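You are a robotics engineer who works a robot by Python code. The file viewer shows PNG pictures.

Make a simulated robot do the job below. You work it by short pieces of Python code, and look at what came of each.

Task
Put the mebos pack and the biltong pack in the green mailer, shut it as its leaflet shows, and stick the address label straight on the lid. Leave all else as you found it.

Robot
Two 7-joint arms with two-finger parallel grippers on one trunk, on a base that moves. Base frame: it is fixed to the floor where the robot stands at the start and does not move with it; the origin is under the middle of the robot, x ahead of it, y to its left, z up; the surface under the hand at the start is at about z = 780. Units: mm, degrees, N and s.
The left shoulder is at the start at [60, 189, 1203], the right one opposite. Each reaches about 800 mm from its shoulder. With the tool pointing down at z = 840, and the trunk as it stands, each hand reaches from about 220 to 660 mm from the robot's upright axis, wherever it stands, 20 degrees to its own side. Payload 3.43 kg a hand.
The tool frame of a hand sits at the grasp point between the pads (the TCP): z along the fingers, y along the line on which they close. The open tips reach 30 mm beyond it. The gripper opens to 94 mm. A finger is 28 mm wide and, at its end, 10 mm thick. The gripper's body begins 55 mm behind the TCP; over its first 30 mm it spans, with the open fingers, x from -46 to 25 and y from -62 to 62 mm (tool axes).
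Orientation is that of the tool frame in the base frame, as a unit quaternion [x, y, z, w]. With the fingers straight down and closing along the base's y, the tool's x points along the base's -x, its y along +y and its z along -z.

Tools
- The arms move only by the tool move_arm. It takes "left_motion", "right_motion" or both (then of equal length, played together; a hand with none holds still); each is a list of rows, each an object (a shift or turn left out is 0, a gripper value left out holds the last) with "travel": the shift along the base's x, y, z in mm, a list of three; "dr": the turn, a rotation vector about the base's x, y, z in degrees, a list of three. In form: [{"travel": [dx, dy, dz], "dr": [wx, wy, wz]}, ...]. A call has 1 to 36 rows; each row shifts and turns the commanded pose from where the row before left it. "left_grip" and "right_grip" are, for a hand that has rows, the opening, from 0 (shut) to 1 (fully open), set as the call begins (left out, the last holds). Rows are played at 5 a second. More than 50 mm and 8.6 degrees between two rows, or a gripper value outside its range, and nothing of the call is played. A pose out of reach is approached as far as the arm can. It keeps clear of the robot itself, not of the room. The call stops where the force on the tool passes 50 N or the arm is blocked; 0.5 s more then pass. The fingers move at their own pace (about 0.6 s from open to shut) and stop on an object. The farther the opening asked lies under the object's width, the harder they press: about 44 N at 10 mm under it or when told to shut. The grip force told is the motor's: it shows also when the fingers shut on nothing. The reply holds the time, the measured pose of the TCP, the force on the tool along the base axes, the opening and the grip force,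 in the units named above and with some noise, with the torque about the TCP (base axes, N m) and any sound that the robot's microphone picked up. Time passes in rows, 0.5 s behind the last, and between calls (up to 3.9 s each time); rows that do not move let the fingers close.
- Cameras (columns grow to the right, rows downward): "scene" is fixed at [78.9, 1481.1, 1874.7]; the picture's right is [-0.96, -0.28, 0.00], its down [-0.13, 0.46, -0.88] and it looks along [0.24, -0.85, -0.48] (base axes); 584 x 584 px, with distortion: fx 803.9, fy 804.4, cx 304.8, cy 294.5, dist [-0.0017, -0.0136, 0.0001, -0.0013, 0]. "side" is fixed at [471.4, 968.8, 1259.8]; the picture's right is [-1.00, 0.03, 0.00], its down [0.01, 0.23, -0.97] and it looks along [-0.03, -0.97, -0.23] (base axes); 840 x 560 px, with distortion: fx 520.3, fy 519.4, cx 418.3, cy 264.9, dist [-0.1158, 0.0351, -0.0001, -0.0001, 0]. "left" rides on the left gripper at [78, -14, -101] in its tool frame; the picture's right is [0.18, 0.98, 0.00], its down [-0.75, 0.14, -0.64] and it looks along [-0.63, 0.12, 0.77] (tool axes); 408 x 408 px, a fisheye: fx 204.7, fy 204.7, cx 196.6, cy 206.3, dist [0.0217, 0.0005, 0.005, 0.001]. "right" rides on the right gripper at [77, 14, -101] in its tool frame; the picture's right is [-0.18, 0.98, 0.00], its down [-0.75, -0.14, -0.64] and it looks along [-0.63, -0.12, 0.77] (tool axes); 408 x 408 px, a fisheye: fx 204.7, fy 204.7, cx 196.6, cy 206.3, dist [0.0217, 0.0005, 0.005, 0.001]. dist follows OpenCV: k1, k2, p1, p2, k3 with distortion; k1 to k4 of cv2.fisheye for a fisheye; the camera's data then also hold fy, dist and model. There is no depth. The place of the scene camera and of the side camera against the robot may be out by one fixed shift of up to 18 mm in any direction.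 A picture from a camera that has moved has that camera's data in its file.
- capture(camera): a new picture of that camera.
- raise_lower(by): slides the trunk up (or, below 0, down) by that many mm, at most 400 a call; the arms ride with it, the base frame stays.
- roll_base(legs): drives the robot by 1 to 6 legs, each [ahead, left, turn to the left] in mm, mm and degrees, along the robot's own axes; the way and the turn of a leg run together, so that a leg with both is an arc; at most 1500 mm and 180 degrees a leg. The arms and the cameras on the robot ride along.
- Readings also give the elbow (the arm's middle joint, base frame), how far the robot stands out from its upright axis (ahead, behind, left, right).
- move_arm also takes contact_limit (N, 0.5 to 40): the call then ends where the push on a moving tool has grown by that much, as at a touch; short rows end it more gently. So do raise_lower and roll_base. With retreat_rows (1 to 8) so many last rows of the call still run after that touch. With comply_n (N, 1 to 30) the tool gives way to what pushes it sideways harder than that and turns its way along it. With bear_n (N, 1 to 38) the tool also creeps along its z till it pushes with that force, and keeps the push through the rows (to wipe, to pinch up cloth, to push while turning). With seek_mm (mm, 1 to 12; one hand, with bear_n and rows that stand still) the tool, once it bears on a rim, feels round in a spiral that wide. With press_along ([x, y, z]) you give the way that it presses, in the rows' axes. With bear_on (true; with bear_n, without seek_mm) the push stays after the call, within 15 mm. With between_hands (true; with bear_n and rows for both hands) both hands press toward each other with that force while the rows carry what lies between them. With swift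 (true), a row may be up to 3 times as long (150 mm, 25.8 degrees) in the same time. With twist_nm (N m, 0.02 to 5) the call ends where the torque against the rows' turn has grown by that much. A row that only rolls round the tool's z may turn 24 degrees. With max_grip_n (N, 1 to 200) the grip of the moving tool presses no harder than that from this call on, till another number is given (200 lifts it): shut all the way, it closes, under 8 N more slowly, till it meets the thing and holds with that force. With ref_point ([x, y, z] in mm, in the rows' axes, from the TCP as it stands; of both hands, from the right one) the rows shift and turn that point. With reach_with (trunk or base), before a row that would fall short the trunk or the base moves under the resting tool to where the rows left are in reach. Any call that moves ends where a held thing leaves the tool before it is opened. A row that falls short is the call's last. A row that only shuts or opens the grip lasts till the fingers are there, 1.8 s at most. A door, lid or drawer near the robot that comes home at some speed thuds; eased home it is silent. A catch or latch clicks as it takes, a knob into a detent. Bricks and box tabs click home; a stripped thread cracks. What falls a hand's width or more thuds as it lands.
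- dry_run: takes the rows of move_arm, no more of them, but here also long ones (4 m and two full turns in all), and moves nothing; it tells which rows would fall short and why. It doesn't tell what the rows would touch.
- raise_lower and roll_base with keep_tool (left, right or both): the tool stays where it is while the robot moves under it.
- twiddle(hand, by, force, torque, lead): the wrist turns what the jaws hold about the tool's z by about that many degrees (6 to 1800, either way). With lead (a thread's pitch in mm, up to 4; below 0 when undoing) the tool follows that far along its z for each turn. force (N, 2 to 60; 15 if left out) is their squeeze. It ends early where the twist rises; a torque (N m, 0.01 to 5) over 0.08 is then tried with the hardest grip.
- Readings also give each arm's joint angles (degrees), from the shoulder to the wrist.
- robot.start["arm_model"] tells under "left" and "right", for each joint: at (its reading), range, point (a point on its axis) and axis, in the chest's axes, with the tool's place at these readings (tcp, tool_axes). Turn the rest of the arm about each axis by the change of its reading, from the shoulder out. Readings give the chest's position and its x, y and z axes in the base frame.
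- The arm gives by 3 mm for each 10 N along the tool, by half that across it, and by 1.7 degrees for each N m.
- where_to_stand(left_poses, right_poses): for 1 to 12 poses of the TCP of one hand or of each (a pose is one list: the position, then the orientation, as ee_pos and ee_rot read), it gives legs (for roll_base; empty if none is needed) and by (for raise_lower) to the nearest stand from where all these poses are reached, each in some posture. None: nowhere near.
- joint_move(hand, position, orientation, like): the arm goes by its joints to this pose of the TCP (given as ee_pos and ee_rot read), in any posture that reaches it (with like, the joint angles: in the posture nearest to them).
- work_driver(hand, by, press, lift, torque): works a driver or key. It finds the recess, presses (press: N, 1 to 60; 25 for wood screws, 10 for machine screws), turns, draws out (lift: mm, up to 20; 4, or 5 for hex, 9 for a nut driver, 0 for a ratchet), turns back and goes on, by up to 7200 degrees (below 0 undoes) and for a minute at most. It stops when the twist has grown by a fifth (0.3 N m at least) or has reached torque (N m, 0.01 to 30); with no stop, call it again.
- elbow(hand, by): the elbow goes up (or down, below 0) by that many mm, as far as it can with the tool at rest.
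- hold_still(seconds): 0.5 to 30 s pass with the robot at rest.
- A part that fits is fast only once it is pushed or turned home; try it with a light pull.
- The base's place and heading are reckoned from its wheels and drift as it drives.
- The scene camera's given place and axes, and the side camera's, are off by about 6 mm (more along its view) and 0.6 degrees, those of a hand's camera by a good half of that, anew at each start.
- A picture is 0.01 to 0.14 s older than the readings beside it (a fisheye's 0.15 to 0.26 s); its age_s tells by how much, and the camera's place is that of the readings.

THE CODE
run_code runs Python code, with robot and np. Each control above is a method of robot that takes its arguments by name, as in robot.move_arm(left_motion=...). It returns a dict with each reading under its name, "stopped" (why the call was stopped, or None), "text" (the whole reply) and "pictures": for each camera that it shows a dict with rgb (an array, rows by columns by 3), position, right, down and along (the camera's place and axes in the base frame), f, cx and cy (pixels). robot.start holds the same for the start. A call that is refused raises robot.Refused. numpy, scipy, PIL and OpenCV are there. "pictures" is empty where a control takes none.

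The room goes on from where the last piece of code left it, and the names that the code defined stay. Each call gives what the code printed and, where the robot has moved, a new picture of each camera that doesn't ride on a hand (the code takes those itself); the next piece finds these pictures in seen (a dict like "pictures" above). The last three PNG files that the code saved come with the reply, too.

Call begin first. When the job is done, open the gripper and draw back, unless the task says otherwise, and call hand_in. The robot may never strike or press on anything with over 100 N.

Request:
begin()

```text
The code runs in /workdir/runs/start0.
clock: 0.0
left_ee_pos: [392.9, 133.3, 961.2]
left_ee_rot: [0.0, 1.0, 0.0, 0.0]
left_force: [-0.8, 0.2, -0.3]
left_moment: [0.05, 0.0, 0.01]
left_gripper_width: 94.1
left_gripper_force: 0.0
left_joint angles: [-9.6, 26.4, 26.3, 109.2, 0.0, 18.1, 9.6]
left_elbow: [275.2, 154.2, 1415.3]
right_ee_pos: [315.5, -151.3, 927.8]
right_ee_rot: [0.0, 1.0, 0.001, -0.001]
right_force: [0.3, 0.4, -0.7]
right_moment: [0.01, -0.01, 0.0]
right_gripper_width: 93.7
right_gripper_force: 0.0
right_joint angles: [-8.4, 23.2, 34.9, 120.5, 0.0, 1.4, 8.5]
right_elbow: [271.6, -157.6, 1402.8]
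trunk travel left (down, up): [-775.0, 215.0]
robot x, y, heading: [1.1, 1.8, -0.4]
stands out: [438.0, 230.0, 264.0, 263.0]
chest position: [1.6, -0.2, 1202.4]
chest axes: [[1.0, 0.0, -0.0015], [0.0, 1.0, 0.0], [0.0015, 0.0, 1.0]]
at 0 s; pictures: scene, side
```

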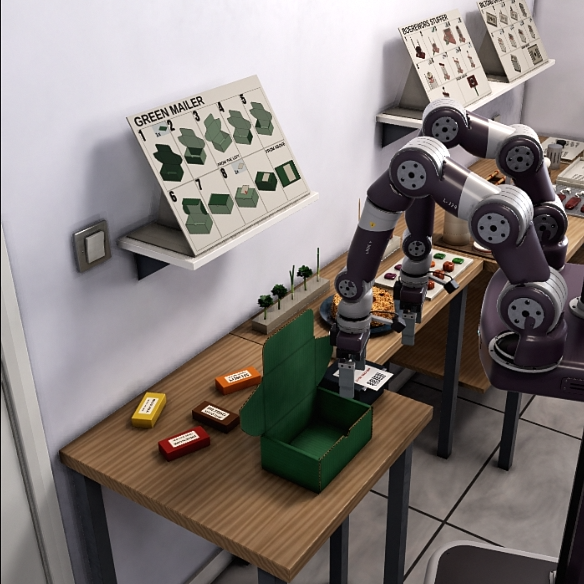

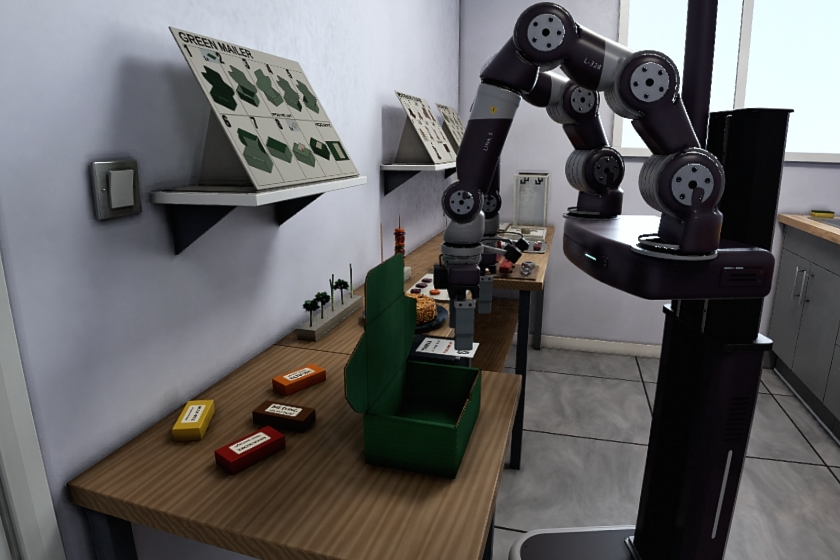

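```python
from PIL import Image
import cv2, json
print(robot.start.keys())
for k,v in robot.start.items():
    if k not in('pictures',): print(k, str(v)[:1500])
P=robot.start['pictures']
for k in P: print(k, {a:b for a,b in P[k].items() if a!='rgb'})
def save(im,name,s=1,box=None):
    if isinstance(im,dict): im=im['rgb']
    I=Image.fromarray(np.asarray(im).astype(np.uint8))
    if box: I=I.crop(box)
    if s!=1: I=I.resize((int(I.width*s),int(I.height*s)),Image.LANCZOS)
    I.save(name)
def cap(c):
    r=robot.capture(camera=c); return r['pictures'][c]
L=cap('left');R=cap('right')
print({a:b for a,b in L.items() if a!='rgb'})
save(np.hstack([L['rgb'],R['rgb']]),'a.png',2)
save(P['scene'],'b.png',5,(110,60,330,270))
save(P['side'],'c.png',3,(140,230,540,500))
```

```text
dict_keys(['stopped', 'text', 'clock', 'left_ee_pos', 'left_ee_rot', 'left_force', 'left_moment', 'left_gripper_width', 'left_gripper_force', 'left_joint angles', 'left_elbow', 'right_ee_pos', 'right_ee_rot', 'right_force', 'right_moment', 'right_gripper_width', 'right_gripper_force', 'right_joint angles', 'right_elbow', 'trunk travel left (down, up)', 'robot x, y, heading', 'stands out', 'chest position', 'chest axes', 'pictures', 'arm_model'])
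stopped None
text clock: 0.0
left_ee_pos: [392.9, 133.3, 961.2]
left_ee_rot: [0.0, 1.0, 0.0, 0.0]
left_force: [-0.8, 0.2, -0.3]
left_moment: [0.05, 0.0, 0.01]
left_gripper_width: 94.1
left_gripper_force: 0.0
left_joint angles: [-9.6, 26.4, 26.3, 109.2, 0.0, 18.1, 9.6]
left_elbow: [275.2, 154.2, 1415.3]
right_ee_pos: [315.5, -151.3, 927.8]
right_ee_rot: [0.0, 1.0, 0.001, -0.001]
right_force: [0.3, 0.4, -0.7]
right_moment: [0.01, -0.01, 0.0]
right_gripper_width: 93.7
right_gripper_force: 0.0
right_joint angles: [-8.4, 23.2, 34.9, 120.5, 0.0, 1.4, 8.5]
right_elbow: [271.6, -157.6, 1402.8]
trunk travel left (down, up): [-775.0, 215.0]
robot x, y, heading: [1.1, 1.8, -0.4]
stands out: [438.0, 230.0, 264.0, 263.0]
chest position: [1.6, -0.2, 1202.4]
chest axes: [[1.0, 0.0, -0.0015], [0.0, 1.0, 0.0], [0.0015, 0.0, 1.0]]
clock 0.0
left_ee_pos [392.9, 133.3, 961.2]
left_ee_rot [0.0, 1.0, 0.0, 0.0]
left_force [-0.8, 0.2, -0.3]
left_moment [0.05, 0.0, 0.01]
left_gripper_width 94.1
left_gripper_force 0.0
left_joint angles [-9.6, 26.4, 26.3, 109.2, 0.0, 18.1, 9.6]
left_elbow [275.2, 154.2, 1415.3]
right_ee_pos [315.5, -151.3, 927.8]
right_ee_rot [0.0, 1.0, 0.001, -0.001]
right_force [0.3, 0.4, -0.7]
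right_moment [0.01, -0.01, 0.0]
right_gripper_width 93.7
right_gripper_force 0.0
right_joint angles [-8.4, 23.2, 34.9, 120.5, 0.0, 1.4, 8.5]
right_elbow [271.6, -157.6, 1402.8]
trunk travel left (down, up) [-775.0, 215.0]
robot x, y, heading [1.1, 1.8, -0.4]
stands out [438.0, 230.0, 264.0, 263.0]
chest position [1.6, -0.2, 1202.4]
chest axes [[1.0, 0.0, -0.0015], [0.0, 1.0, 0.0], [0.0015, 0.0, 1.0]]
arm_model {'left': {'at': [-9.58, 26.4, 26.28, 109.21, -0.02, 18.08, 9.6], 'range': [[-129.0, 129.0], [-18.0, 155.0], [-26.0, 95.0], [2.0, 147.0], [-164.0, 164.0], [-115.0, 55.0], [-172.0, 172.0]], 'point': [[58.3, 188.9, -99.5], [58.2, 188.9, 0.5], [127.6, 177.1, 142.8], [272.7, 152.6, 211.7], [331.8, 142.7, 140.3], [388.5, 133.1, -34.4], [388.7, 133.1, -104.4]], 'axis': [[-0.0015, 0.0, 1.0], [0.1664, 0.9861, 0.0002], [0.1664, 0.9861, 0.0002], [0.1664, 0.9861, 0.0002], [-0.308, 0.0518, 0.95], [0.1667, 0.986, 0.0003], [-0.0022, 0.0, 1.0]], 'slides': [False, False, False, False, False, False, False], 'tcp': [389.0, 133.1, -239.4], 'tool_axes': [[-1.0, 0.0, -0.0022], [0.0, 1.0, 0.0], [0.0022, 0.0, -1.0]]}, 'right': {'at': [-8.45, 23.16, 34.94, 120.45, -0.02, 1.42, 8.46], 'range': [[-129.0, 129.0], [-18.0, 155.0], [-26.0, 95.0], [2.0, 147.0], [-164.0, 164.0], [-115.0, 55.0], [-172.0, 172.0]], 'point': [[58.3, -188.8, -99.5], [58.2, -188.8, 0.5], [119.7, -179.6, 146.6], [271.1, -157.1, 201.3], [307.7, -151.7, 115.7], [312.6, -151.0, -68.2], [312.7, -151.0, -138.2]], 'axis': [[0.0015, 0.0, -1.0], [-0.1469, 0.9892, -0.0003], [-0.1469, 0.9892, -0.0003], [-0.1469, 0.9892, -0.0003], [0.0266, 0.0037, -0.9996], [-0.1473, 0.9891, -0.0003], [0.0021, 0.0, -1.0]], 'slides': [False, False, False, False, False, False, False], 'tcp': [313.0, -151.0, -273.2], 'tool_axes': [[-1.0, -0.0001, -0.0021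], [-0.0001, 1.0, 0.0], [0.0021, 0.0, -1.0]]}}
scene {'position': array([  78.9, 1481.1, 1874.7]), 'right': array([-0.9611, -0.2762,  0.    ]), 'down': array([-0.1315,  0.4576, -0.8794]), 'along': array([ 0.2428, -0.8452, -0.4761]), 'f': 803.9, 'cx': 304.8, 'cy': 294.5, 'fy': 804.4, 'dist': array([-0.0017, -0.0136,  0.0001, -0.0013,  0.    ]), 'model': 'radial', 'age_s': 0.056}
right {'position': array([ 237.5, -135.6, 1028. ]), 'right': array([1.825e-01, 9.832e-01, 5.000e-04]), 'down': array([ 0.754 , -0.1403,  0.6418]), 'along': array([ 0.631 , -0.1167, -0.7669]), 'f': 204.7, 'cx': 196.6, 'cy': 206.3, 'fy': 204.7, 'dist': array([0.0217, 0.0005, 0.005 , 0.001 ]), 'model': 'fisheye', 'age_s': 0.248}
left {'position': array([ 313. ,  117. , 1061.1]), 'right': array([-0.1843,  0.9829, -0.0012]), 'down': array([0.7541, 0.1422, 0.6411]), 'along': array([ 0.6303,  0.1172, -0.7674]), 'f': 204.7, 'cx': 196.6, 'cy': 206.3, 'fy': 204.7, 'dist': array([0.0217, 0.0005, 0.005 , 0.001 ]), 'model': 'fisheye', 'age_s': 0.204}
side {'position': array([ 471.4,  968.8, 1259.8]), 'right': array([-0.9995,  0.0307,  0.    ]), 'down': array([ 0.007 ,  0.2287, -0.9735]), 'along': array([-0.0299, -0.973 , -0.2288]), 'f': 520.3, 'cx': 418.3, 'cy': 264.9, 'fy': 519.4, 'dist': array([-1.158e-01,  3.510e-02, -1.000e-04, -1.000e-04,  0.000e+00]), 'model': 'radial', 'age_s': 0.099}
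{'position': array([ 313. ,  117. , 1061.1]), 'right': array([-0.1843,  0.9829, -0.0012]), 'down': array([0.7541, 0.1422, 0.6411]), 'along': array([ 0.6303,  0.1172, -0.7674]), 'f': 204.7, 'cx': 196.6, 'cy': 206.3, 'fy': 204.7, 'dist': array([0.0217, 0.0005, 0.005 , 0.001 ]), 'model': 'fisheye', 'age_s': 0.204}
at 0 s; pictures: a.png, b.png, c.png
```

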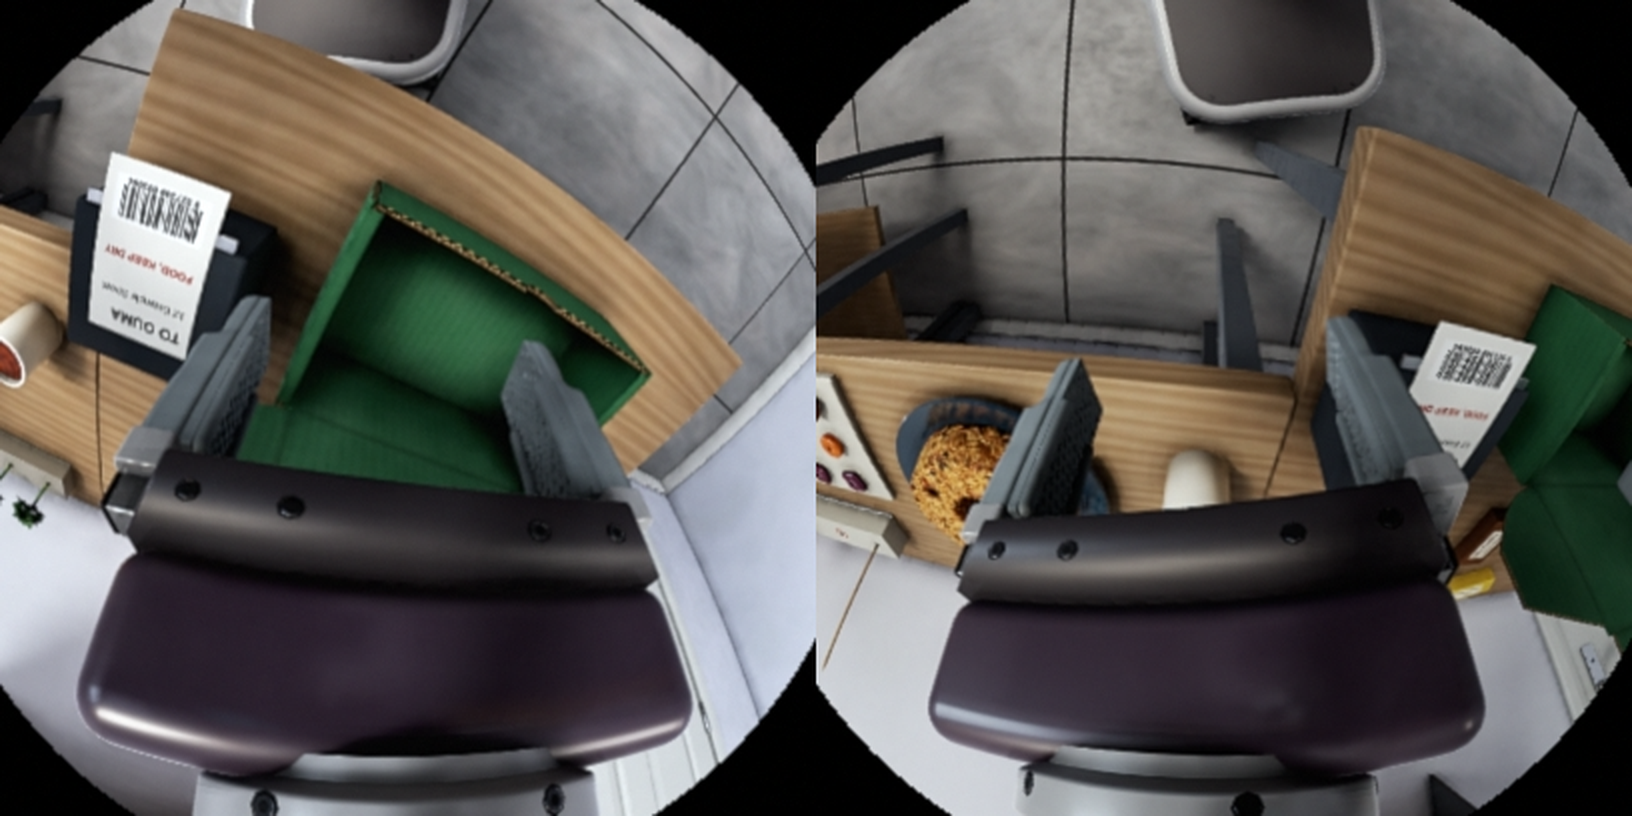

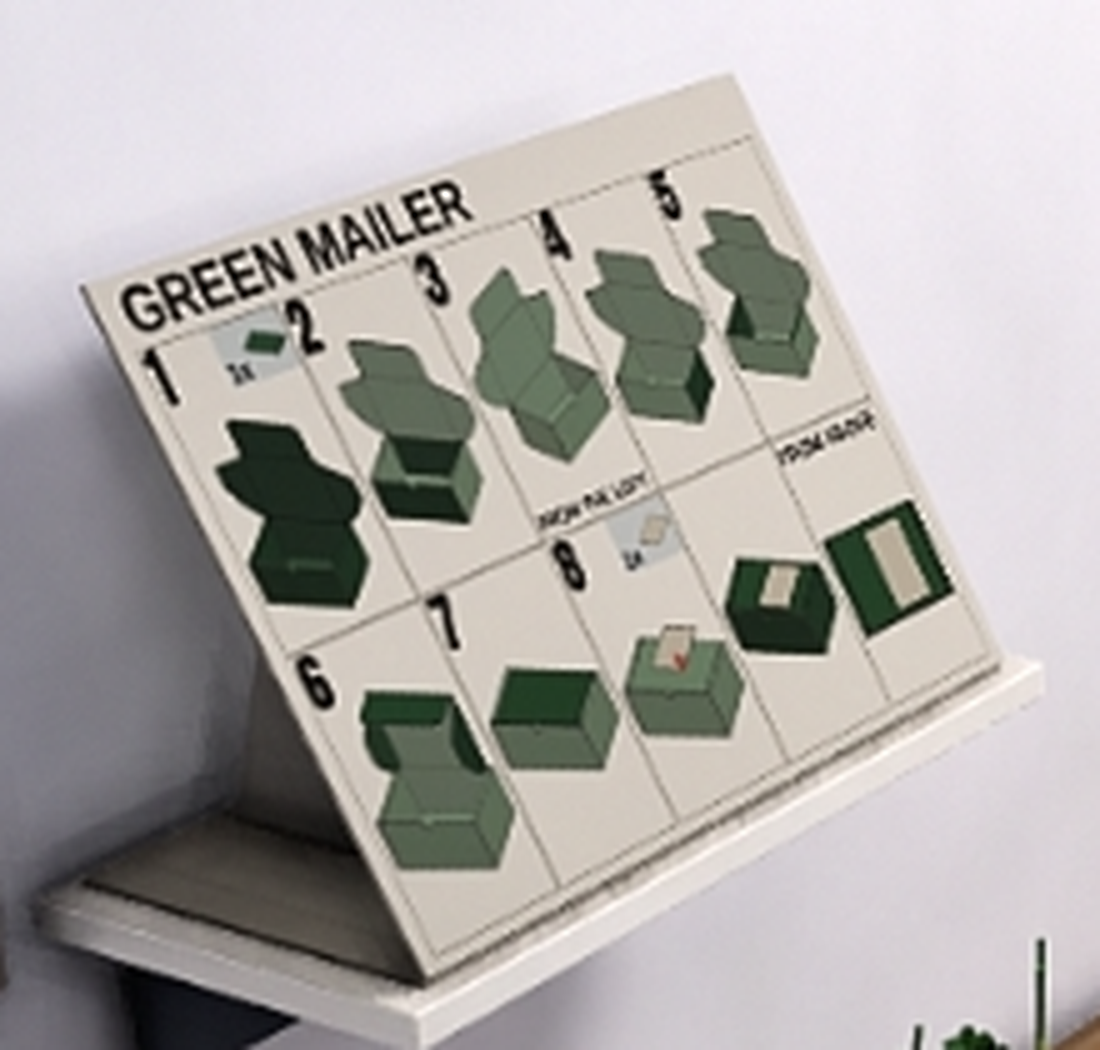

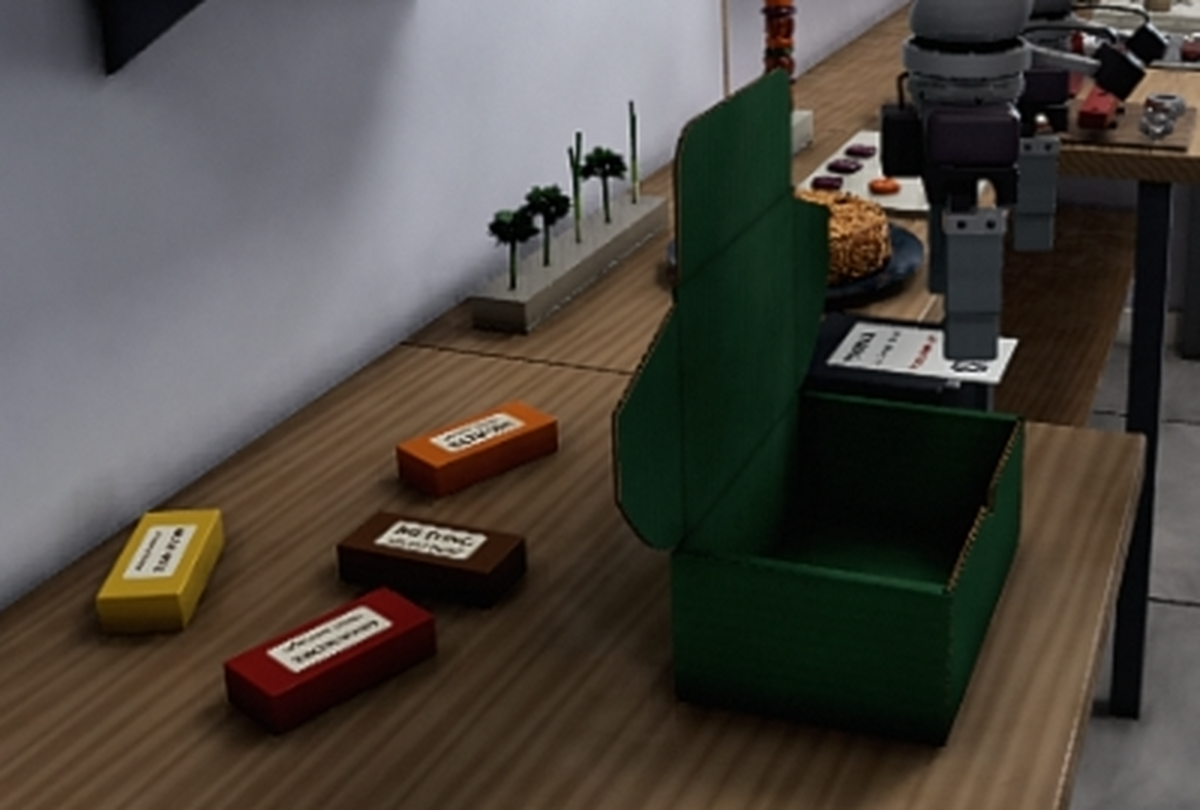

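```python
from scipy.spatial.transform import Rotation as Rot
from scipy.optimize import least_squares
np.set_printoptions(precision=1,suppress=True,linewidth=150)
def Kof(c): return np.array([[c['f'],0,c['cx']],[0,c['fy'],c['cy']],[0,0,1.]])
def Rof(c):
    M=np.array([c['right'],c['down'],c['along']],float)
    u,s,vt=np.linalg.svd(M); return u@vt
def ray(c,uv):
    p=np.array(uv,float).reshape(1,1,2)
    if c['model']=='fisheye':
        x=(uv[0]-c['cx'])/c['f'];y=(uv[1]-c['cy'])/c['fy'];td=np.hypot(x,y);t=td;k=c['dist']
        for i in range(20): t=td/(1+k[0]*t**2+k[1]*t**4+k[2]*t**6+k[3]*t**8)
        d=np.array([np.sin(t)*x/max(td,1e-9),np.sin(t)*y/max(td,1e-9),np.cos(t)])
    else:
        q=cv2.undistortPoints(p,Kof(c),np.array(c['dist'],float)).ravel(); d=np.array([q[0],q[1],1])
    d=Rof(c).T@d
    return np.array(c['position'],float),d/np.linalg.norm(d)
def proj(c,X):
    X=np.atleast_2d(np.array(X,float)); q=(X-c['position'])@Rof(c).T
    if c['model']=='fisheye':
        r=np.hypot(q[:,0],q[:,1]);t=np.arctan2(r,q[:,2]);k=c['dist']
        td=t*(1+k[0]*t**2+k[1]*t**4+k[2]*t**6+k[3]*t**8); r=np.maximum(r,1e-9)
        return np.c_[c['cx']+c['f']*td*q[:,0]/r,c['cy']+c['fy']*td*q[:,1]/r]
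    x=q[:,0]/q[:,2];y=q[:,1]/q[:,2];k1,k2,p1,p2,k3=c['dist'];r2=x*x+y*y;g=1+k1*r2+k2*r2**2+k3*r2**3
    return np.c_[c['cx']+c['f']*(x*g+2*p1*x*y+p2*(r2+2*x*x)),c['cy']+c['fy']*(y*g+p1*(r2+2*y*y)+2*p2*x*y)]
def onz(c,uv,z):
    o,d=ray(c,uv); return o+d*(z-o[2])/d[2]
def tri(*obs):
    A=np.zeros((3,3));b=np.zeros(3);rs=[ray(c,uv) for c,uv in obs]
    for o,d in rs:
        M=np.eye(3)-np.outer(d,d);A+=M;b+=M@o
    X=np.linalg.solve(A,b)
    return X,np.array([np.linalg.norm(np.cross(X-o,d)) for o,d in rs])
S=P['scene'];D=P['side']
for n,a,b in [('leaf TL',(126,116),(168,27)),('leaf TR',(256,74),(299,63)),('leaf BL',(195,256),(257,190)),('leaf BR',(310,193),(360,175)),
 ('shelf FL',(193,263),(255,197)),('shelf BL',(118,239),(150,193)),
 ('box FL top',(319,461),(456,427)),('box FL bot',(319,493),(455,477)),('box BL top',(261,436),(364,414)),('box FR top',(372,406),(481,369)),('box BL bot',(262,468),(365,462)),
 ('table BL',(59,451),(68,484)),('table FR',(433,405),(522,375)),
 ('orange',(237,377),(299,374)),('brown',(216,411),(284,410)),('red',(184,439),(250,443)),('yellow',(149,406),(193,414)),('flap top R',(311,309),(402,254)),('flap top L',(264,345),(368,272))]:
    print(n,*tri((S,a),(D,b)))
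save(P['scene'],'a.png',4,(110,290,420,510))
```

```text
leaf TL [ 830.4  120.8 1443.2] [4.8 4.8]
leaf TR [ 703.1 -276.3 1442.7] [3.1 3.1]
leaf BL [ 688.   167.8 1189.2] [6.8 6.8]
leaf BR [ 562.6 -229.9 1186.9] [5.6 5.6]
shelf FL [ 688.1  179.7 1179.5] [7.1 7.1]
shelf BL [ 874.3  133.2 1185.5] [6.5 6.5]
box FL top [392.2 300.  853.6] [7.1 7.1]
box FL bot [392.3 291.6 763. ] [5.5 5.5]
box BL top [526.7 259.5 854.4] [8.1 8.1]
box FR top [328.  105.1 857.5] [5.1 5.1]
box BL bot [529.8 247.6 760.8] [7.7 7.7]
table BL [885.3 428.4 857.5] [4.8 4.8]
table FR [213.2 -54.5 769.1] [3.5 3.5]
orange [672.9  14.5 808.4] [8.5 8.5]
brown [678.8 134.  794.1] [8.1 8.1]
red [705.5 252.1 800.6] [9.3 9.3]
yellow [812.4 198.4 823.7] [9.9 9.9]
flap top R [ 467.   102.8 1071.2] [6.9 6.9]
flap top L [ 511.8  275.3 1081.9] [9. 9.]
at 0 s; pictures: a.png
```

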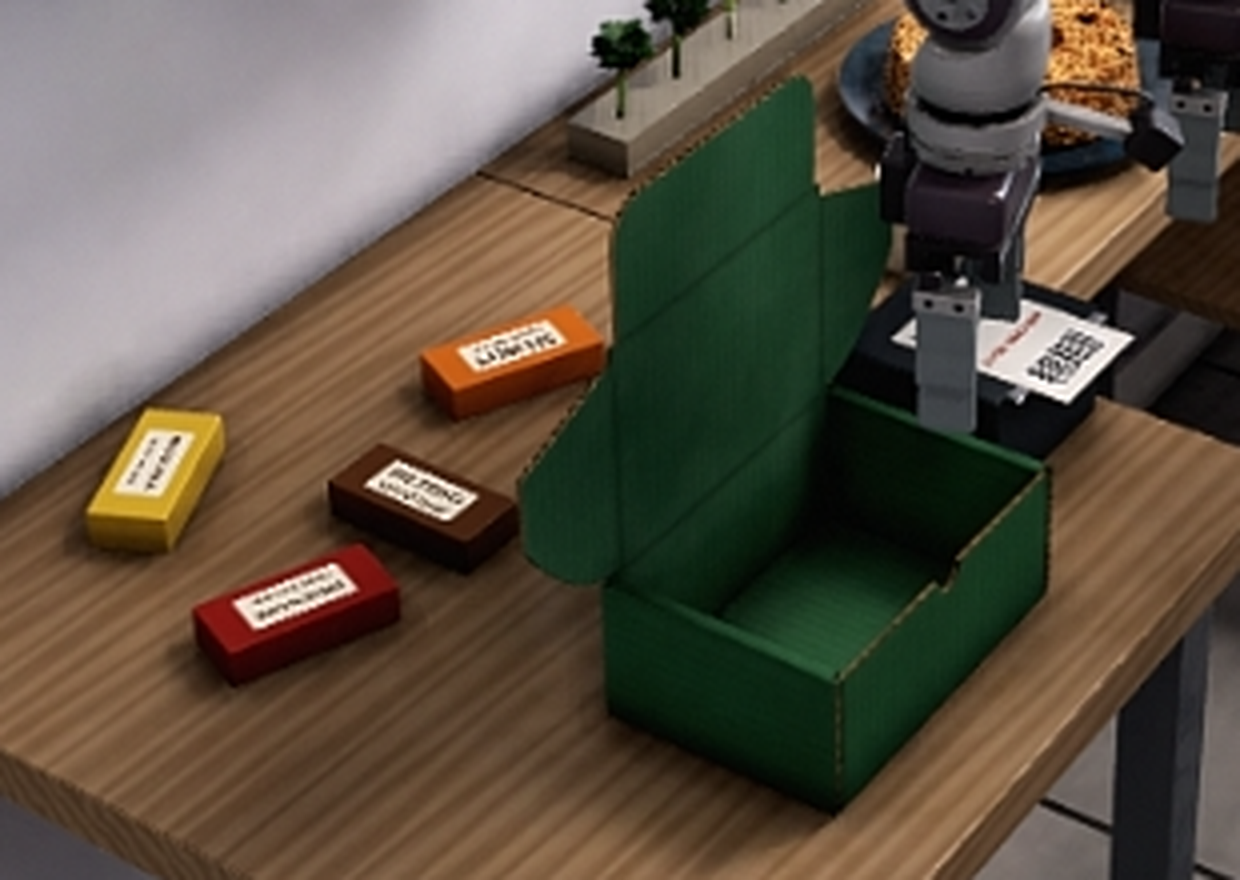

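```python
ST=dict(robot.start)
def upd(r):
    global ST
    for k,v in r.items():
        if k!='pictures': ST[k]=v
    return r
def pos(h): return np.array(ST[h+'_ee_pos'],float)
def rot(h): return Rot.from_quat(ST[h+'_ee_rot'])
def brief(r,hs=('left','right')):
    s='stopped=%s t=%s'%(r.get('stopped'),r.get('clock'))
    for h in hs:
        if h+'_ee_pos' in r:
            M=Rot.from_quat(r[h+'_ee_rot']).as_matrix()
            s+='\n %s p=%s z=%s y=%s F=%s M=%s w=%s g=%s j=%s'%(h,r[h+'_ee_pos'],np.round(M[:,2],2).tolist(),np.round(M[:,1],2).tolist(),r.get(h+'_force'),r.get(h+'_moment'),r.get(h+'_gripper_width'),r.get(h+'_gripper_force'),r.get(h+'_joint angles'))
    known=('clock','left_','right_','trunk travel','robot x','stands out','chest ')
    for l in r['text'].split('\n'):
        if l and not l.startswith(known): s+='\n # '+l
    print(s)
def mkrot(z,y):
    z=np.array(z,float);z/=np.linalg.norm(z);y=np.array(y,float);y-=z*(y@z);y/=np.linalg.norm(y)
    return Rot.from_matrix(np.c_[np.cross(y,z),y,z])
def seg(p0,R0,p1,R1,step=40,ang=7.5,n=None):
    d=np.array(p1,float)-p0; w=np.degrees((R1*R0.inv()).as_rotvec())
    if n is None: n=max(1,int(np.ceil(max(np.linalg.norm(d)/step,np.linalg.norm(w)/ang))))
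    return [{'travel':(d/n).tolist(),'dr':(w/n).tolist()} for i in range(n)]
def path(h,wps,step=40,ang=7.5):
    p,Rr=pos(h),rot(h);rows=[]
    for w in wps:
        p1=p if w[0] is None else np.array(w[0],float);R1=Rr if w[1] is None else w[1]
        rows+=seg(p,Rr,p1,R1,step,ang);p,Rr=p1,R1
    return rows
def go(h,wps,grip=None,step=40,ang=7.5,quiet=False,**kw):
    rows=path(h,wps,step,ang)
    while rows:
        a={h+'_motion':rows[:36]};rows=rows[36:]
        if grip is not None:a[h+'_grip']=grip
        r=upd(robot.move_arm(**a,**kw))
        if r['stopped']:break
    if not quiet or r['stopped']: brief(r,(h,))
    return r
def dry(h,wps):
    r=robot.dry_run(**{h+'_motion':path(h,wps,400,60)}); print(r['text'])
def grip(h,g,n=4,**kw):
    r=upd(robot.move_arm(**{h+'_motion':[{'travel':[0,0,0]}]*n,h+'_grip':g},**kw));brief(r,(h,));return r
r=upd(robot.raise_lower(by=190));brief(r)
a0=np.radians(-17.7);U=np.array([np.cos(a0),np.sin(a0),0]);V=np.array([-np.sin(a0),np.cos(a0),0]);Z=np.array([0,0,1.])
Rl=mkrot([1,0,-0.25],[0,1,0])
dry('right',[([450,-130,1350],Rl)])
dry('right',[([540,-130,1400],Rl)])
```

```text
stopped=None t=2.8
 left p=[392.7, 134.1, 1151.2] z=[-0.0, 0.0, -1.0] y=[0.0, 1.0, 0.0] F=[-1.2, -0.6, 0.1] M=[0.0, 0.02, 0.02] w=94.1 g=0.2 j=[-9.5, 26.4, 25.9, 109.4, 0.0, 18.2, 9.5]
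 right p=[317.0, -150.8, 1117.2] z=[-0.0, 0.0, -1.0] y=[0.0, 1.0, 0.0] F=[0.4, -0.3, -0.6] M=[0.02, 0.0, 0.03] w=93.7 g=0.0 j=[-8.4, 23.2, 34.5, 120.7, 0.2, 1.5, 8.3]
every row is in reach
every row is in reach
at 3 s; pictures: scene, side
```

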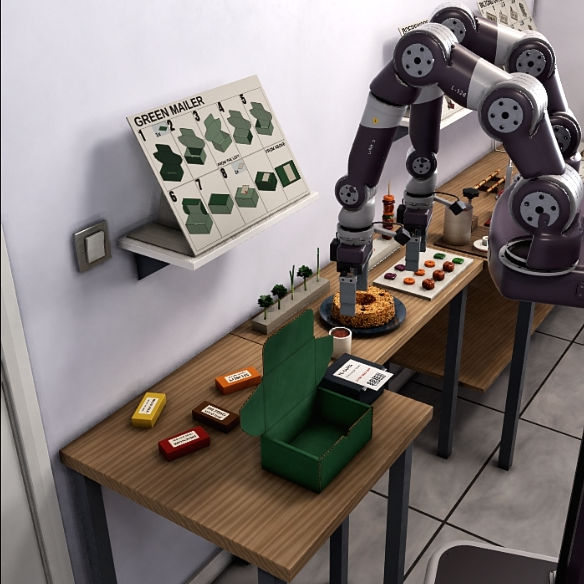

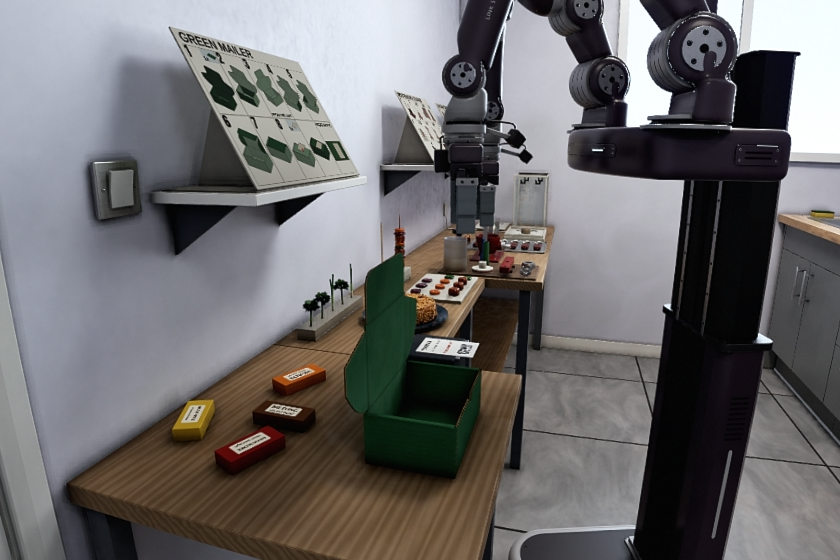

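```python
def uvz(u,v,z): return u*U+v*V+z*Z
def touv(p): p=np.array(p,float); return np.array([p@U,p@V,p[2]])
def rect(c,O,ex,ey,w,h,s):
    xs,ys=np.meshgrid(np.arange(int(w*s))/s,np.arange(int(h*s))/s)
    X=np.array(O)[None]+xs.reshape(-1,1)*np.array(ex)[None]+ys.reshape(-1,1)*np.array(ey)[None]
    q=proj(c,X).astype(np.float32).reshape(xs.shape+(2,))
    return cv2.remap(np.ascontiguousarray(c['rgb']).astype(np.uint8),q[...,0],q[...,1],cv2.INTER_CUBIC)
def capn(c,n=4):
    cs=[cap(c) for i in range(n)]; o=dict(cs[-1]); o['rgb']=np.mean([x['rgb'].astype(float) for x in cs],0).astype(np.uint8)
    return o
Rl=mkrot(U-0.3*Z,V)
r=go('right',[([450,-130,1350],Rl),(uvz(600,100,1395),Rl)])
robot.hold_still(seconds=0.5)
c1=capn('right')
TL=np.array([830.4,120.8,1443]);BL=np.array([688,167.8,1189.]);ey=(BL-TL)/np.linalg.norm(BL-TL)
save(c1,'a.png',2.5)
save(rect(c1,TL+30*V-20*ey,-V,ey,480,350,3),'b.png')
```

```text
stopped=None t=6.6
 right p=[601.7, -87.4, 1398.0] z=[0.91, -0.29, -0.29] y=[0.3, 0.95, -0.0] F=[-0.3, -0.2, 0.7] M=[0.04, 0.01, 0.0] w=93.7 g=0.0 j=[-24.7, 23.8, 12.4, 103.5, 61.3, -47.6, -36.5]
 # right joints allow a turn about the tool's z of: [240.0, -130.0]
at 7 s; pictures: scene, side, a.png, b.png
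```

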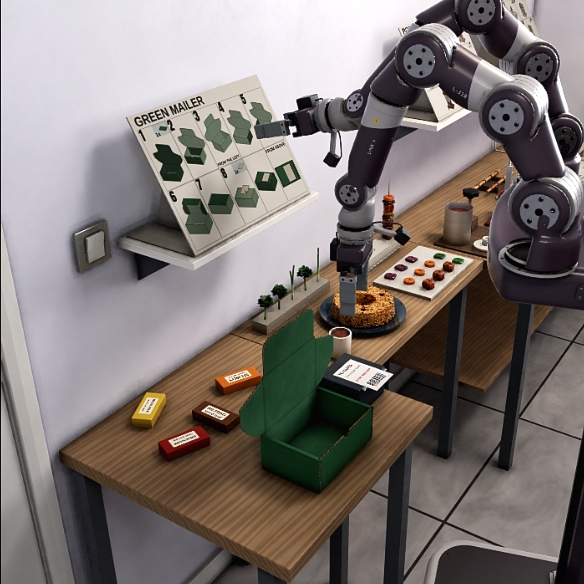

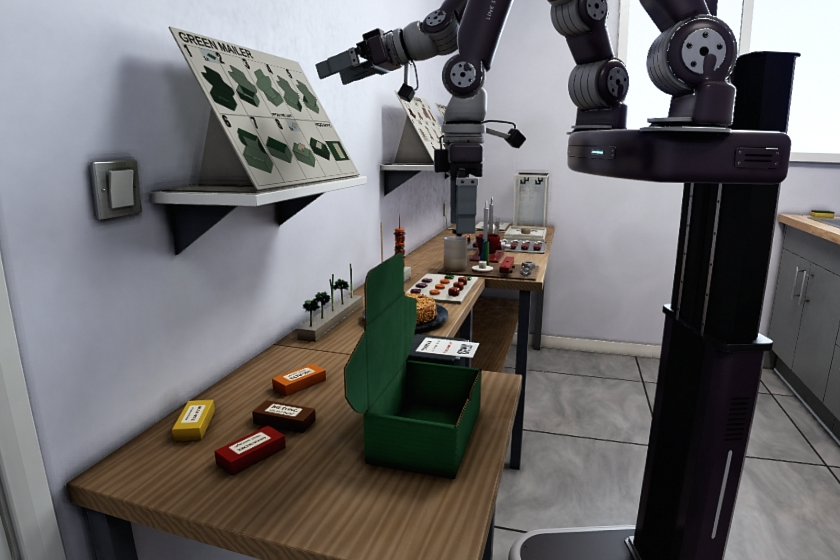

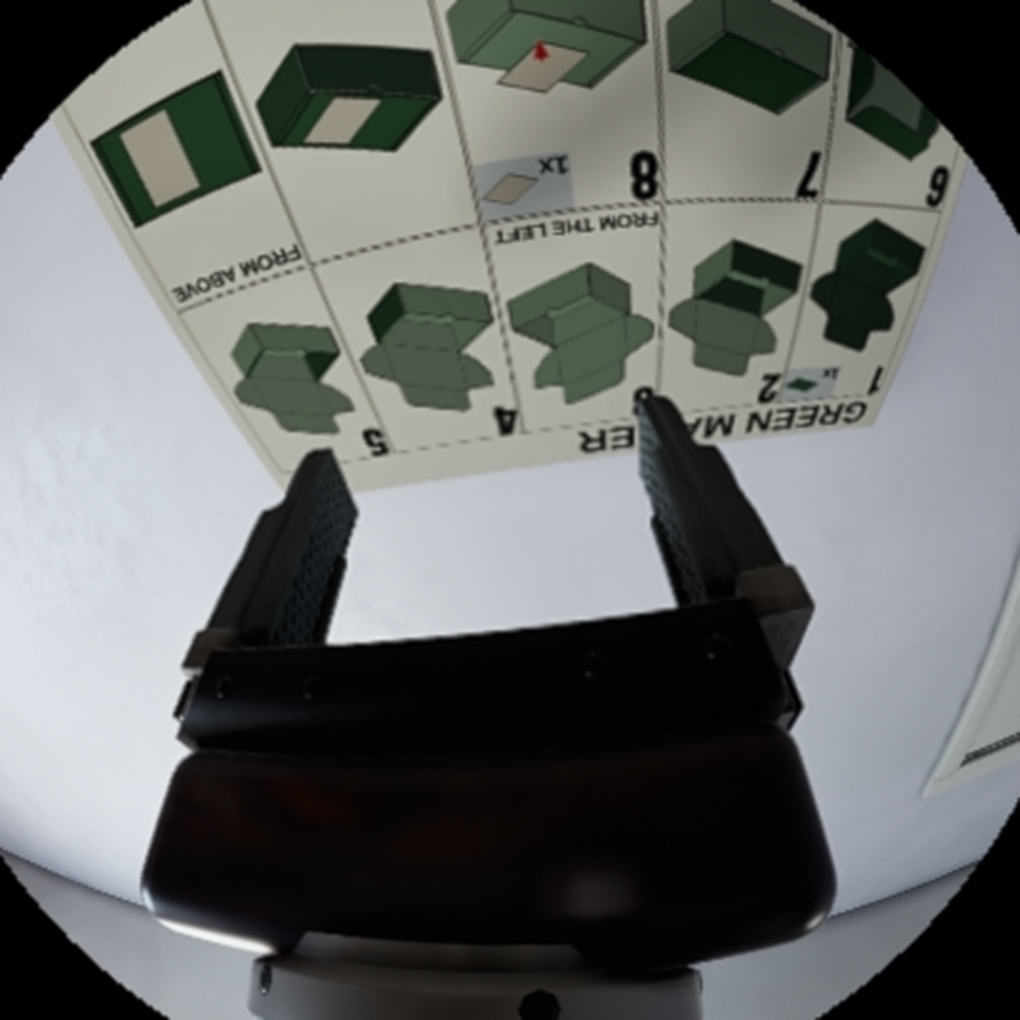

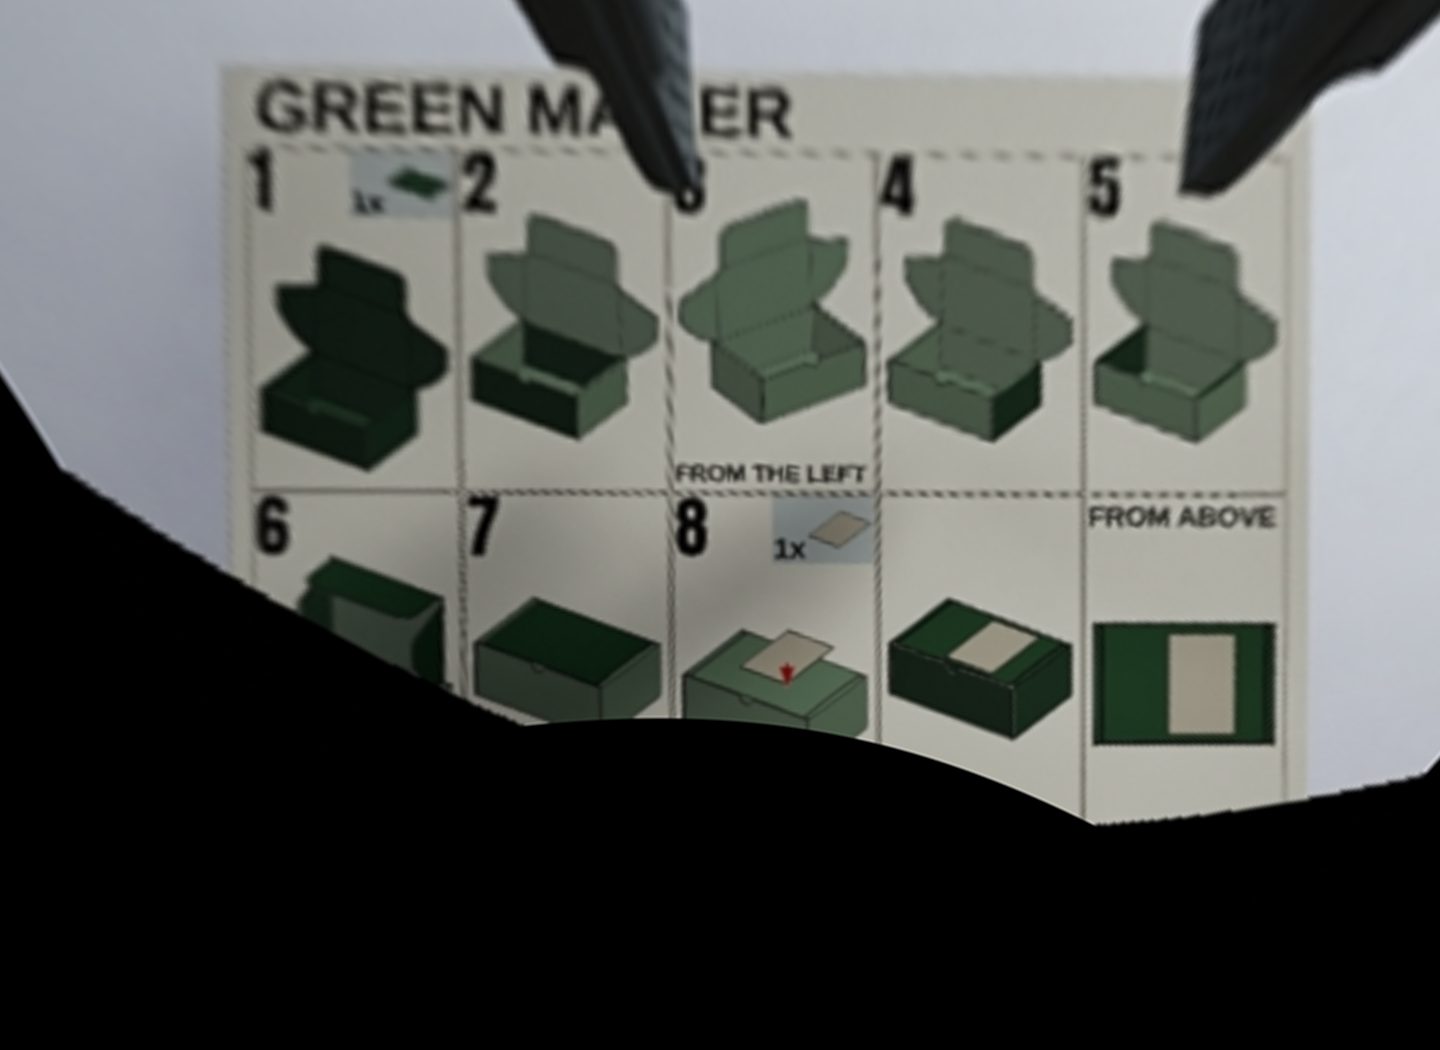

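```python
Rl=mkrot(U-0.8*Z,V)
r=go('right',[(uvz(590,150,1345),Rl)])
robot.hold_still(seconds=0.5)
c2=capn('right')
save(c2,'a.png',2.5)
im=rect(c2,TL+0*V+100*ey,-V,ey,440,200,3.6)
im=(255*(im/255.)**0.7).astype(np.uint8)
save(im,'b.png')
```

```text
stopped=None t=8.3
 right p=[608.3, -34.8, 1343.6] z=[0.74, -0.24, -0.63] y=[0.31, 0.95, 0.0] F=[-0.1, -0.5, 0.5] M=[0.02, -0.02, -0.01] w=93.7 g=0.2 j=[-27.2, 34.9, 2.1, 93.9, 101.2, -34.0, -71.4]
 # right joints allow a turn about the tool's z of: [280.0, -100.0]
at 9 s; pictures: scene, side, a.png, b.png
```

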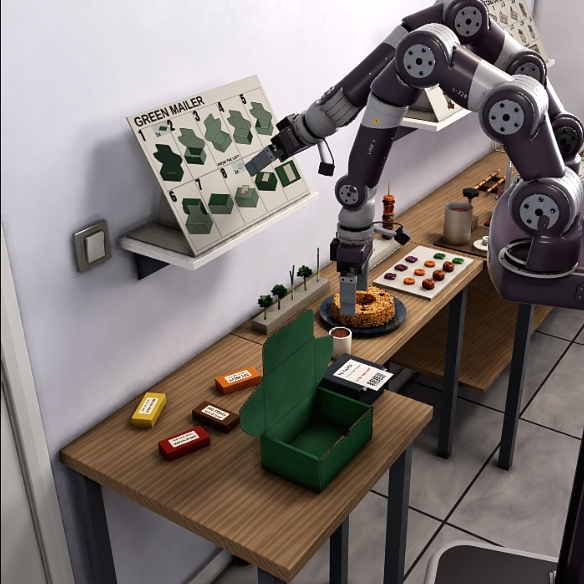

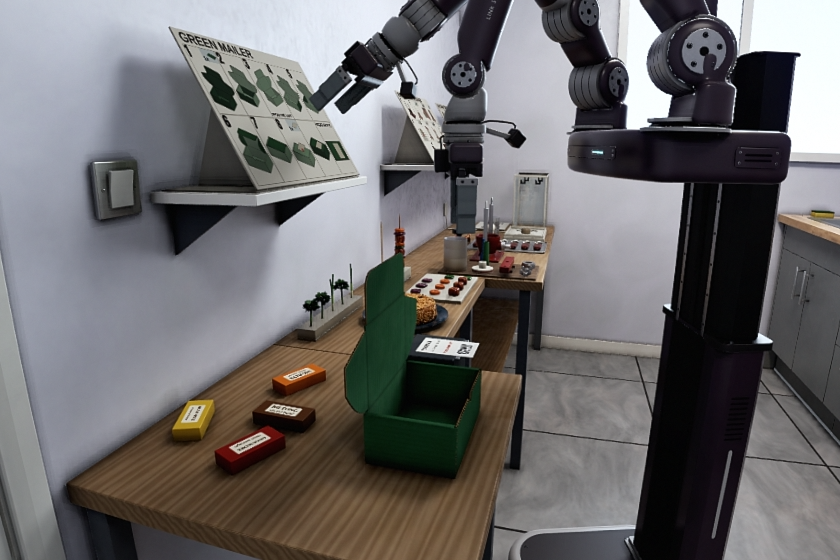

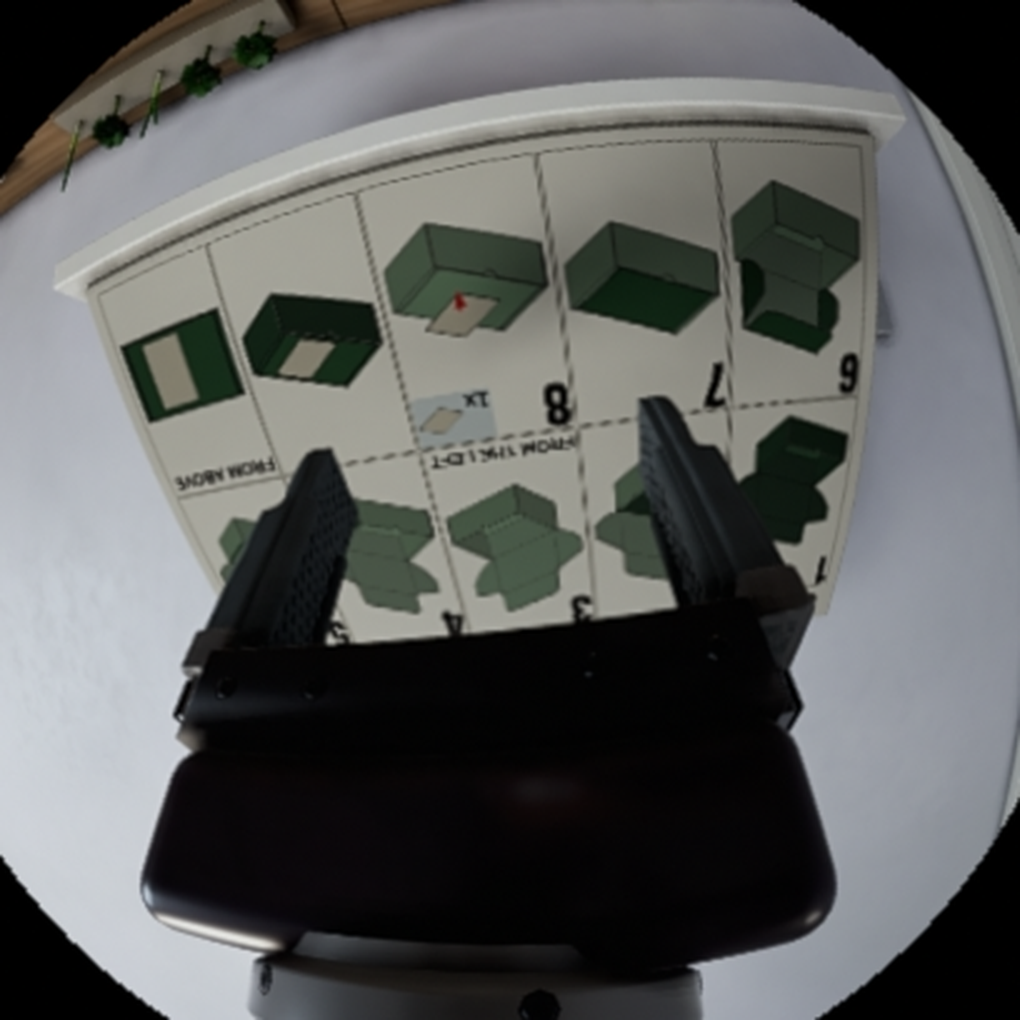

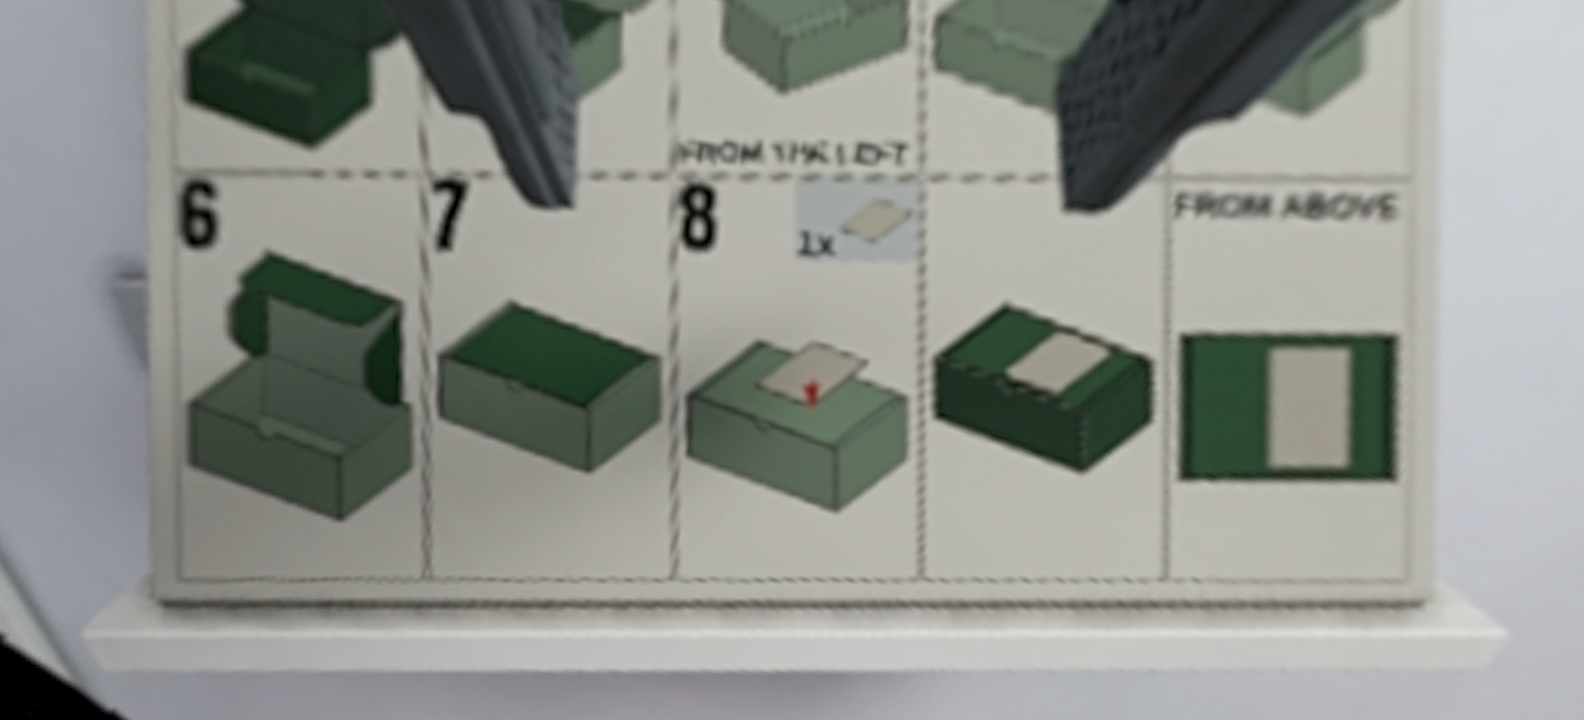

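```python
Rd=mkrot(-Z,V)
r=go('right',[(uvz(480,30,1345),Rl),(uvz(380,-20,1150),Rd)])
r=go('left',[(uvz(380,320,1170),mkrot(-Z+0.15*U,V))])
robot.hold_still(seconds=0.5)
l1=capn('left',3);r1=capn('right',3)
r=go('left',[(uvz(530,310,1125),mkrot(-Z+0.5*U,V))])
robot.hold_still(seconds=0.5)
l2=capn('left',3)
save(l1,'a.png',2.5);save(l2,'b.png',2.5);save(r1,'c.png',2.5)
```

```text
stopped=None t=12.4
 right p=[357.4, -134.7, 1164.3] z=[0.06, -0.02, -1.0] y=[0.3, 0.95, 0.0] F=[-0.1, -0.9, 0.1] M=[-0.01, -0.04, -0.01] w=93.7 g=0.1 j=[-11.6, 40.1, -10.8, 141.4, 163.6, -6.1, -134.6]
 # right hand out of reach, approached as far as the arm can: row 12 (row 12: joint 5 at its end (1 is at the shoulder); short by 14.0 mm and 4.0 degrees)
 # right joints allow a turn about the tool's z of: [300.0, -40.0]
stopped=None t=14.2
 left p=[460.1, 188.4, 1171.2] z=[0.14, -0.05, -0.99] y=[0.31, 0.95, -0.0] F=[0.2, -0.8, -0.6] M=[0.0, 0.02, -0.01] w=94.1 g=0.0 j=[1.2, 26.8, 24.3, 102.7, 9.1, 17.9, -27.5]
 # left joints allow a turn about the tool's z of: [140.0, -200.0]
stopped=None t=16.0
 left p=[597.5, 134.9, 1120.7] z=[0.42, -0.13, -0.9] y=[0.3, 0.95, -0.0] F=[0.6, 0.1, 0.1] M=[0.01, 0.02, 0.02] w=94.1 g=0.1 j=[-3.4, 42.7, 32.0, 71.7, 38.1, 10.2, -50.4]
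 # left joints allow a turn about the tool's z of: [140.0, -250.0]
at 16 s; pictures: scene, side, a.png, b.png, c.png
```

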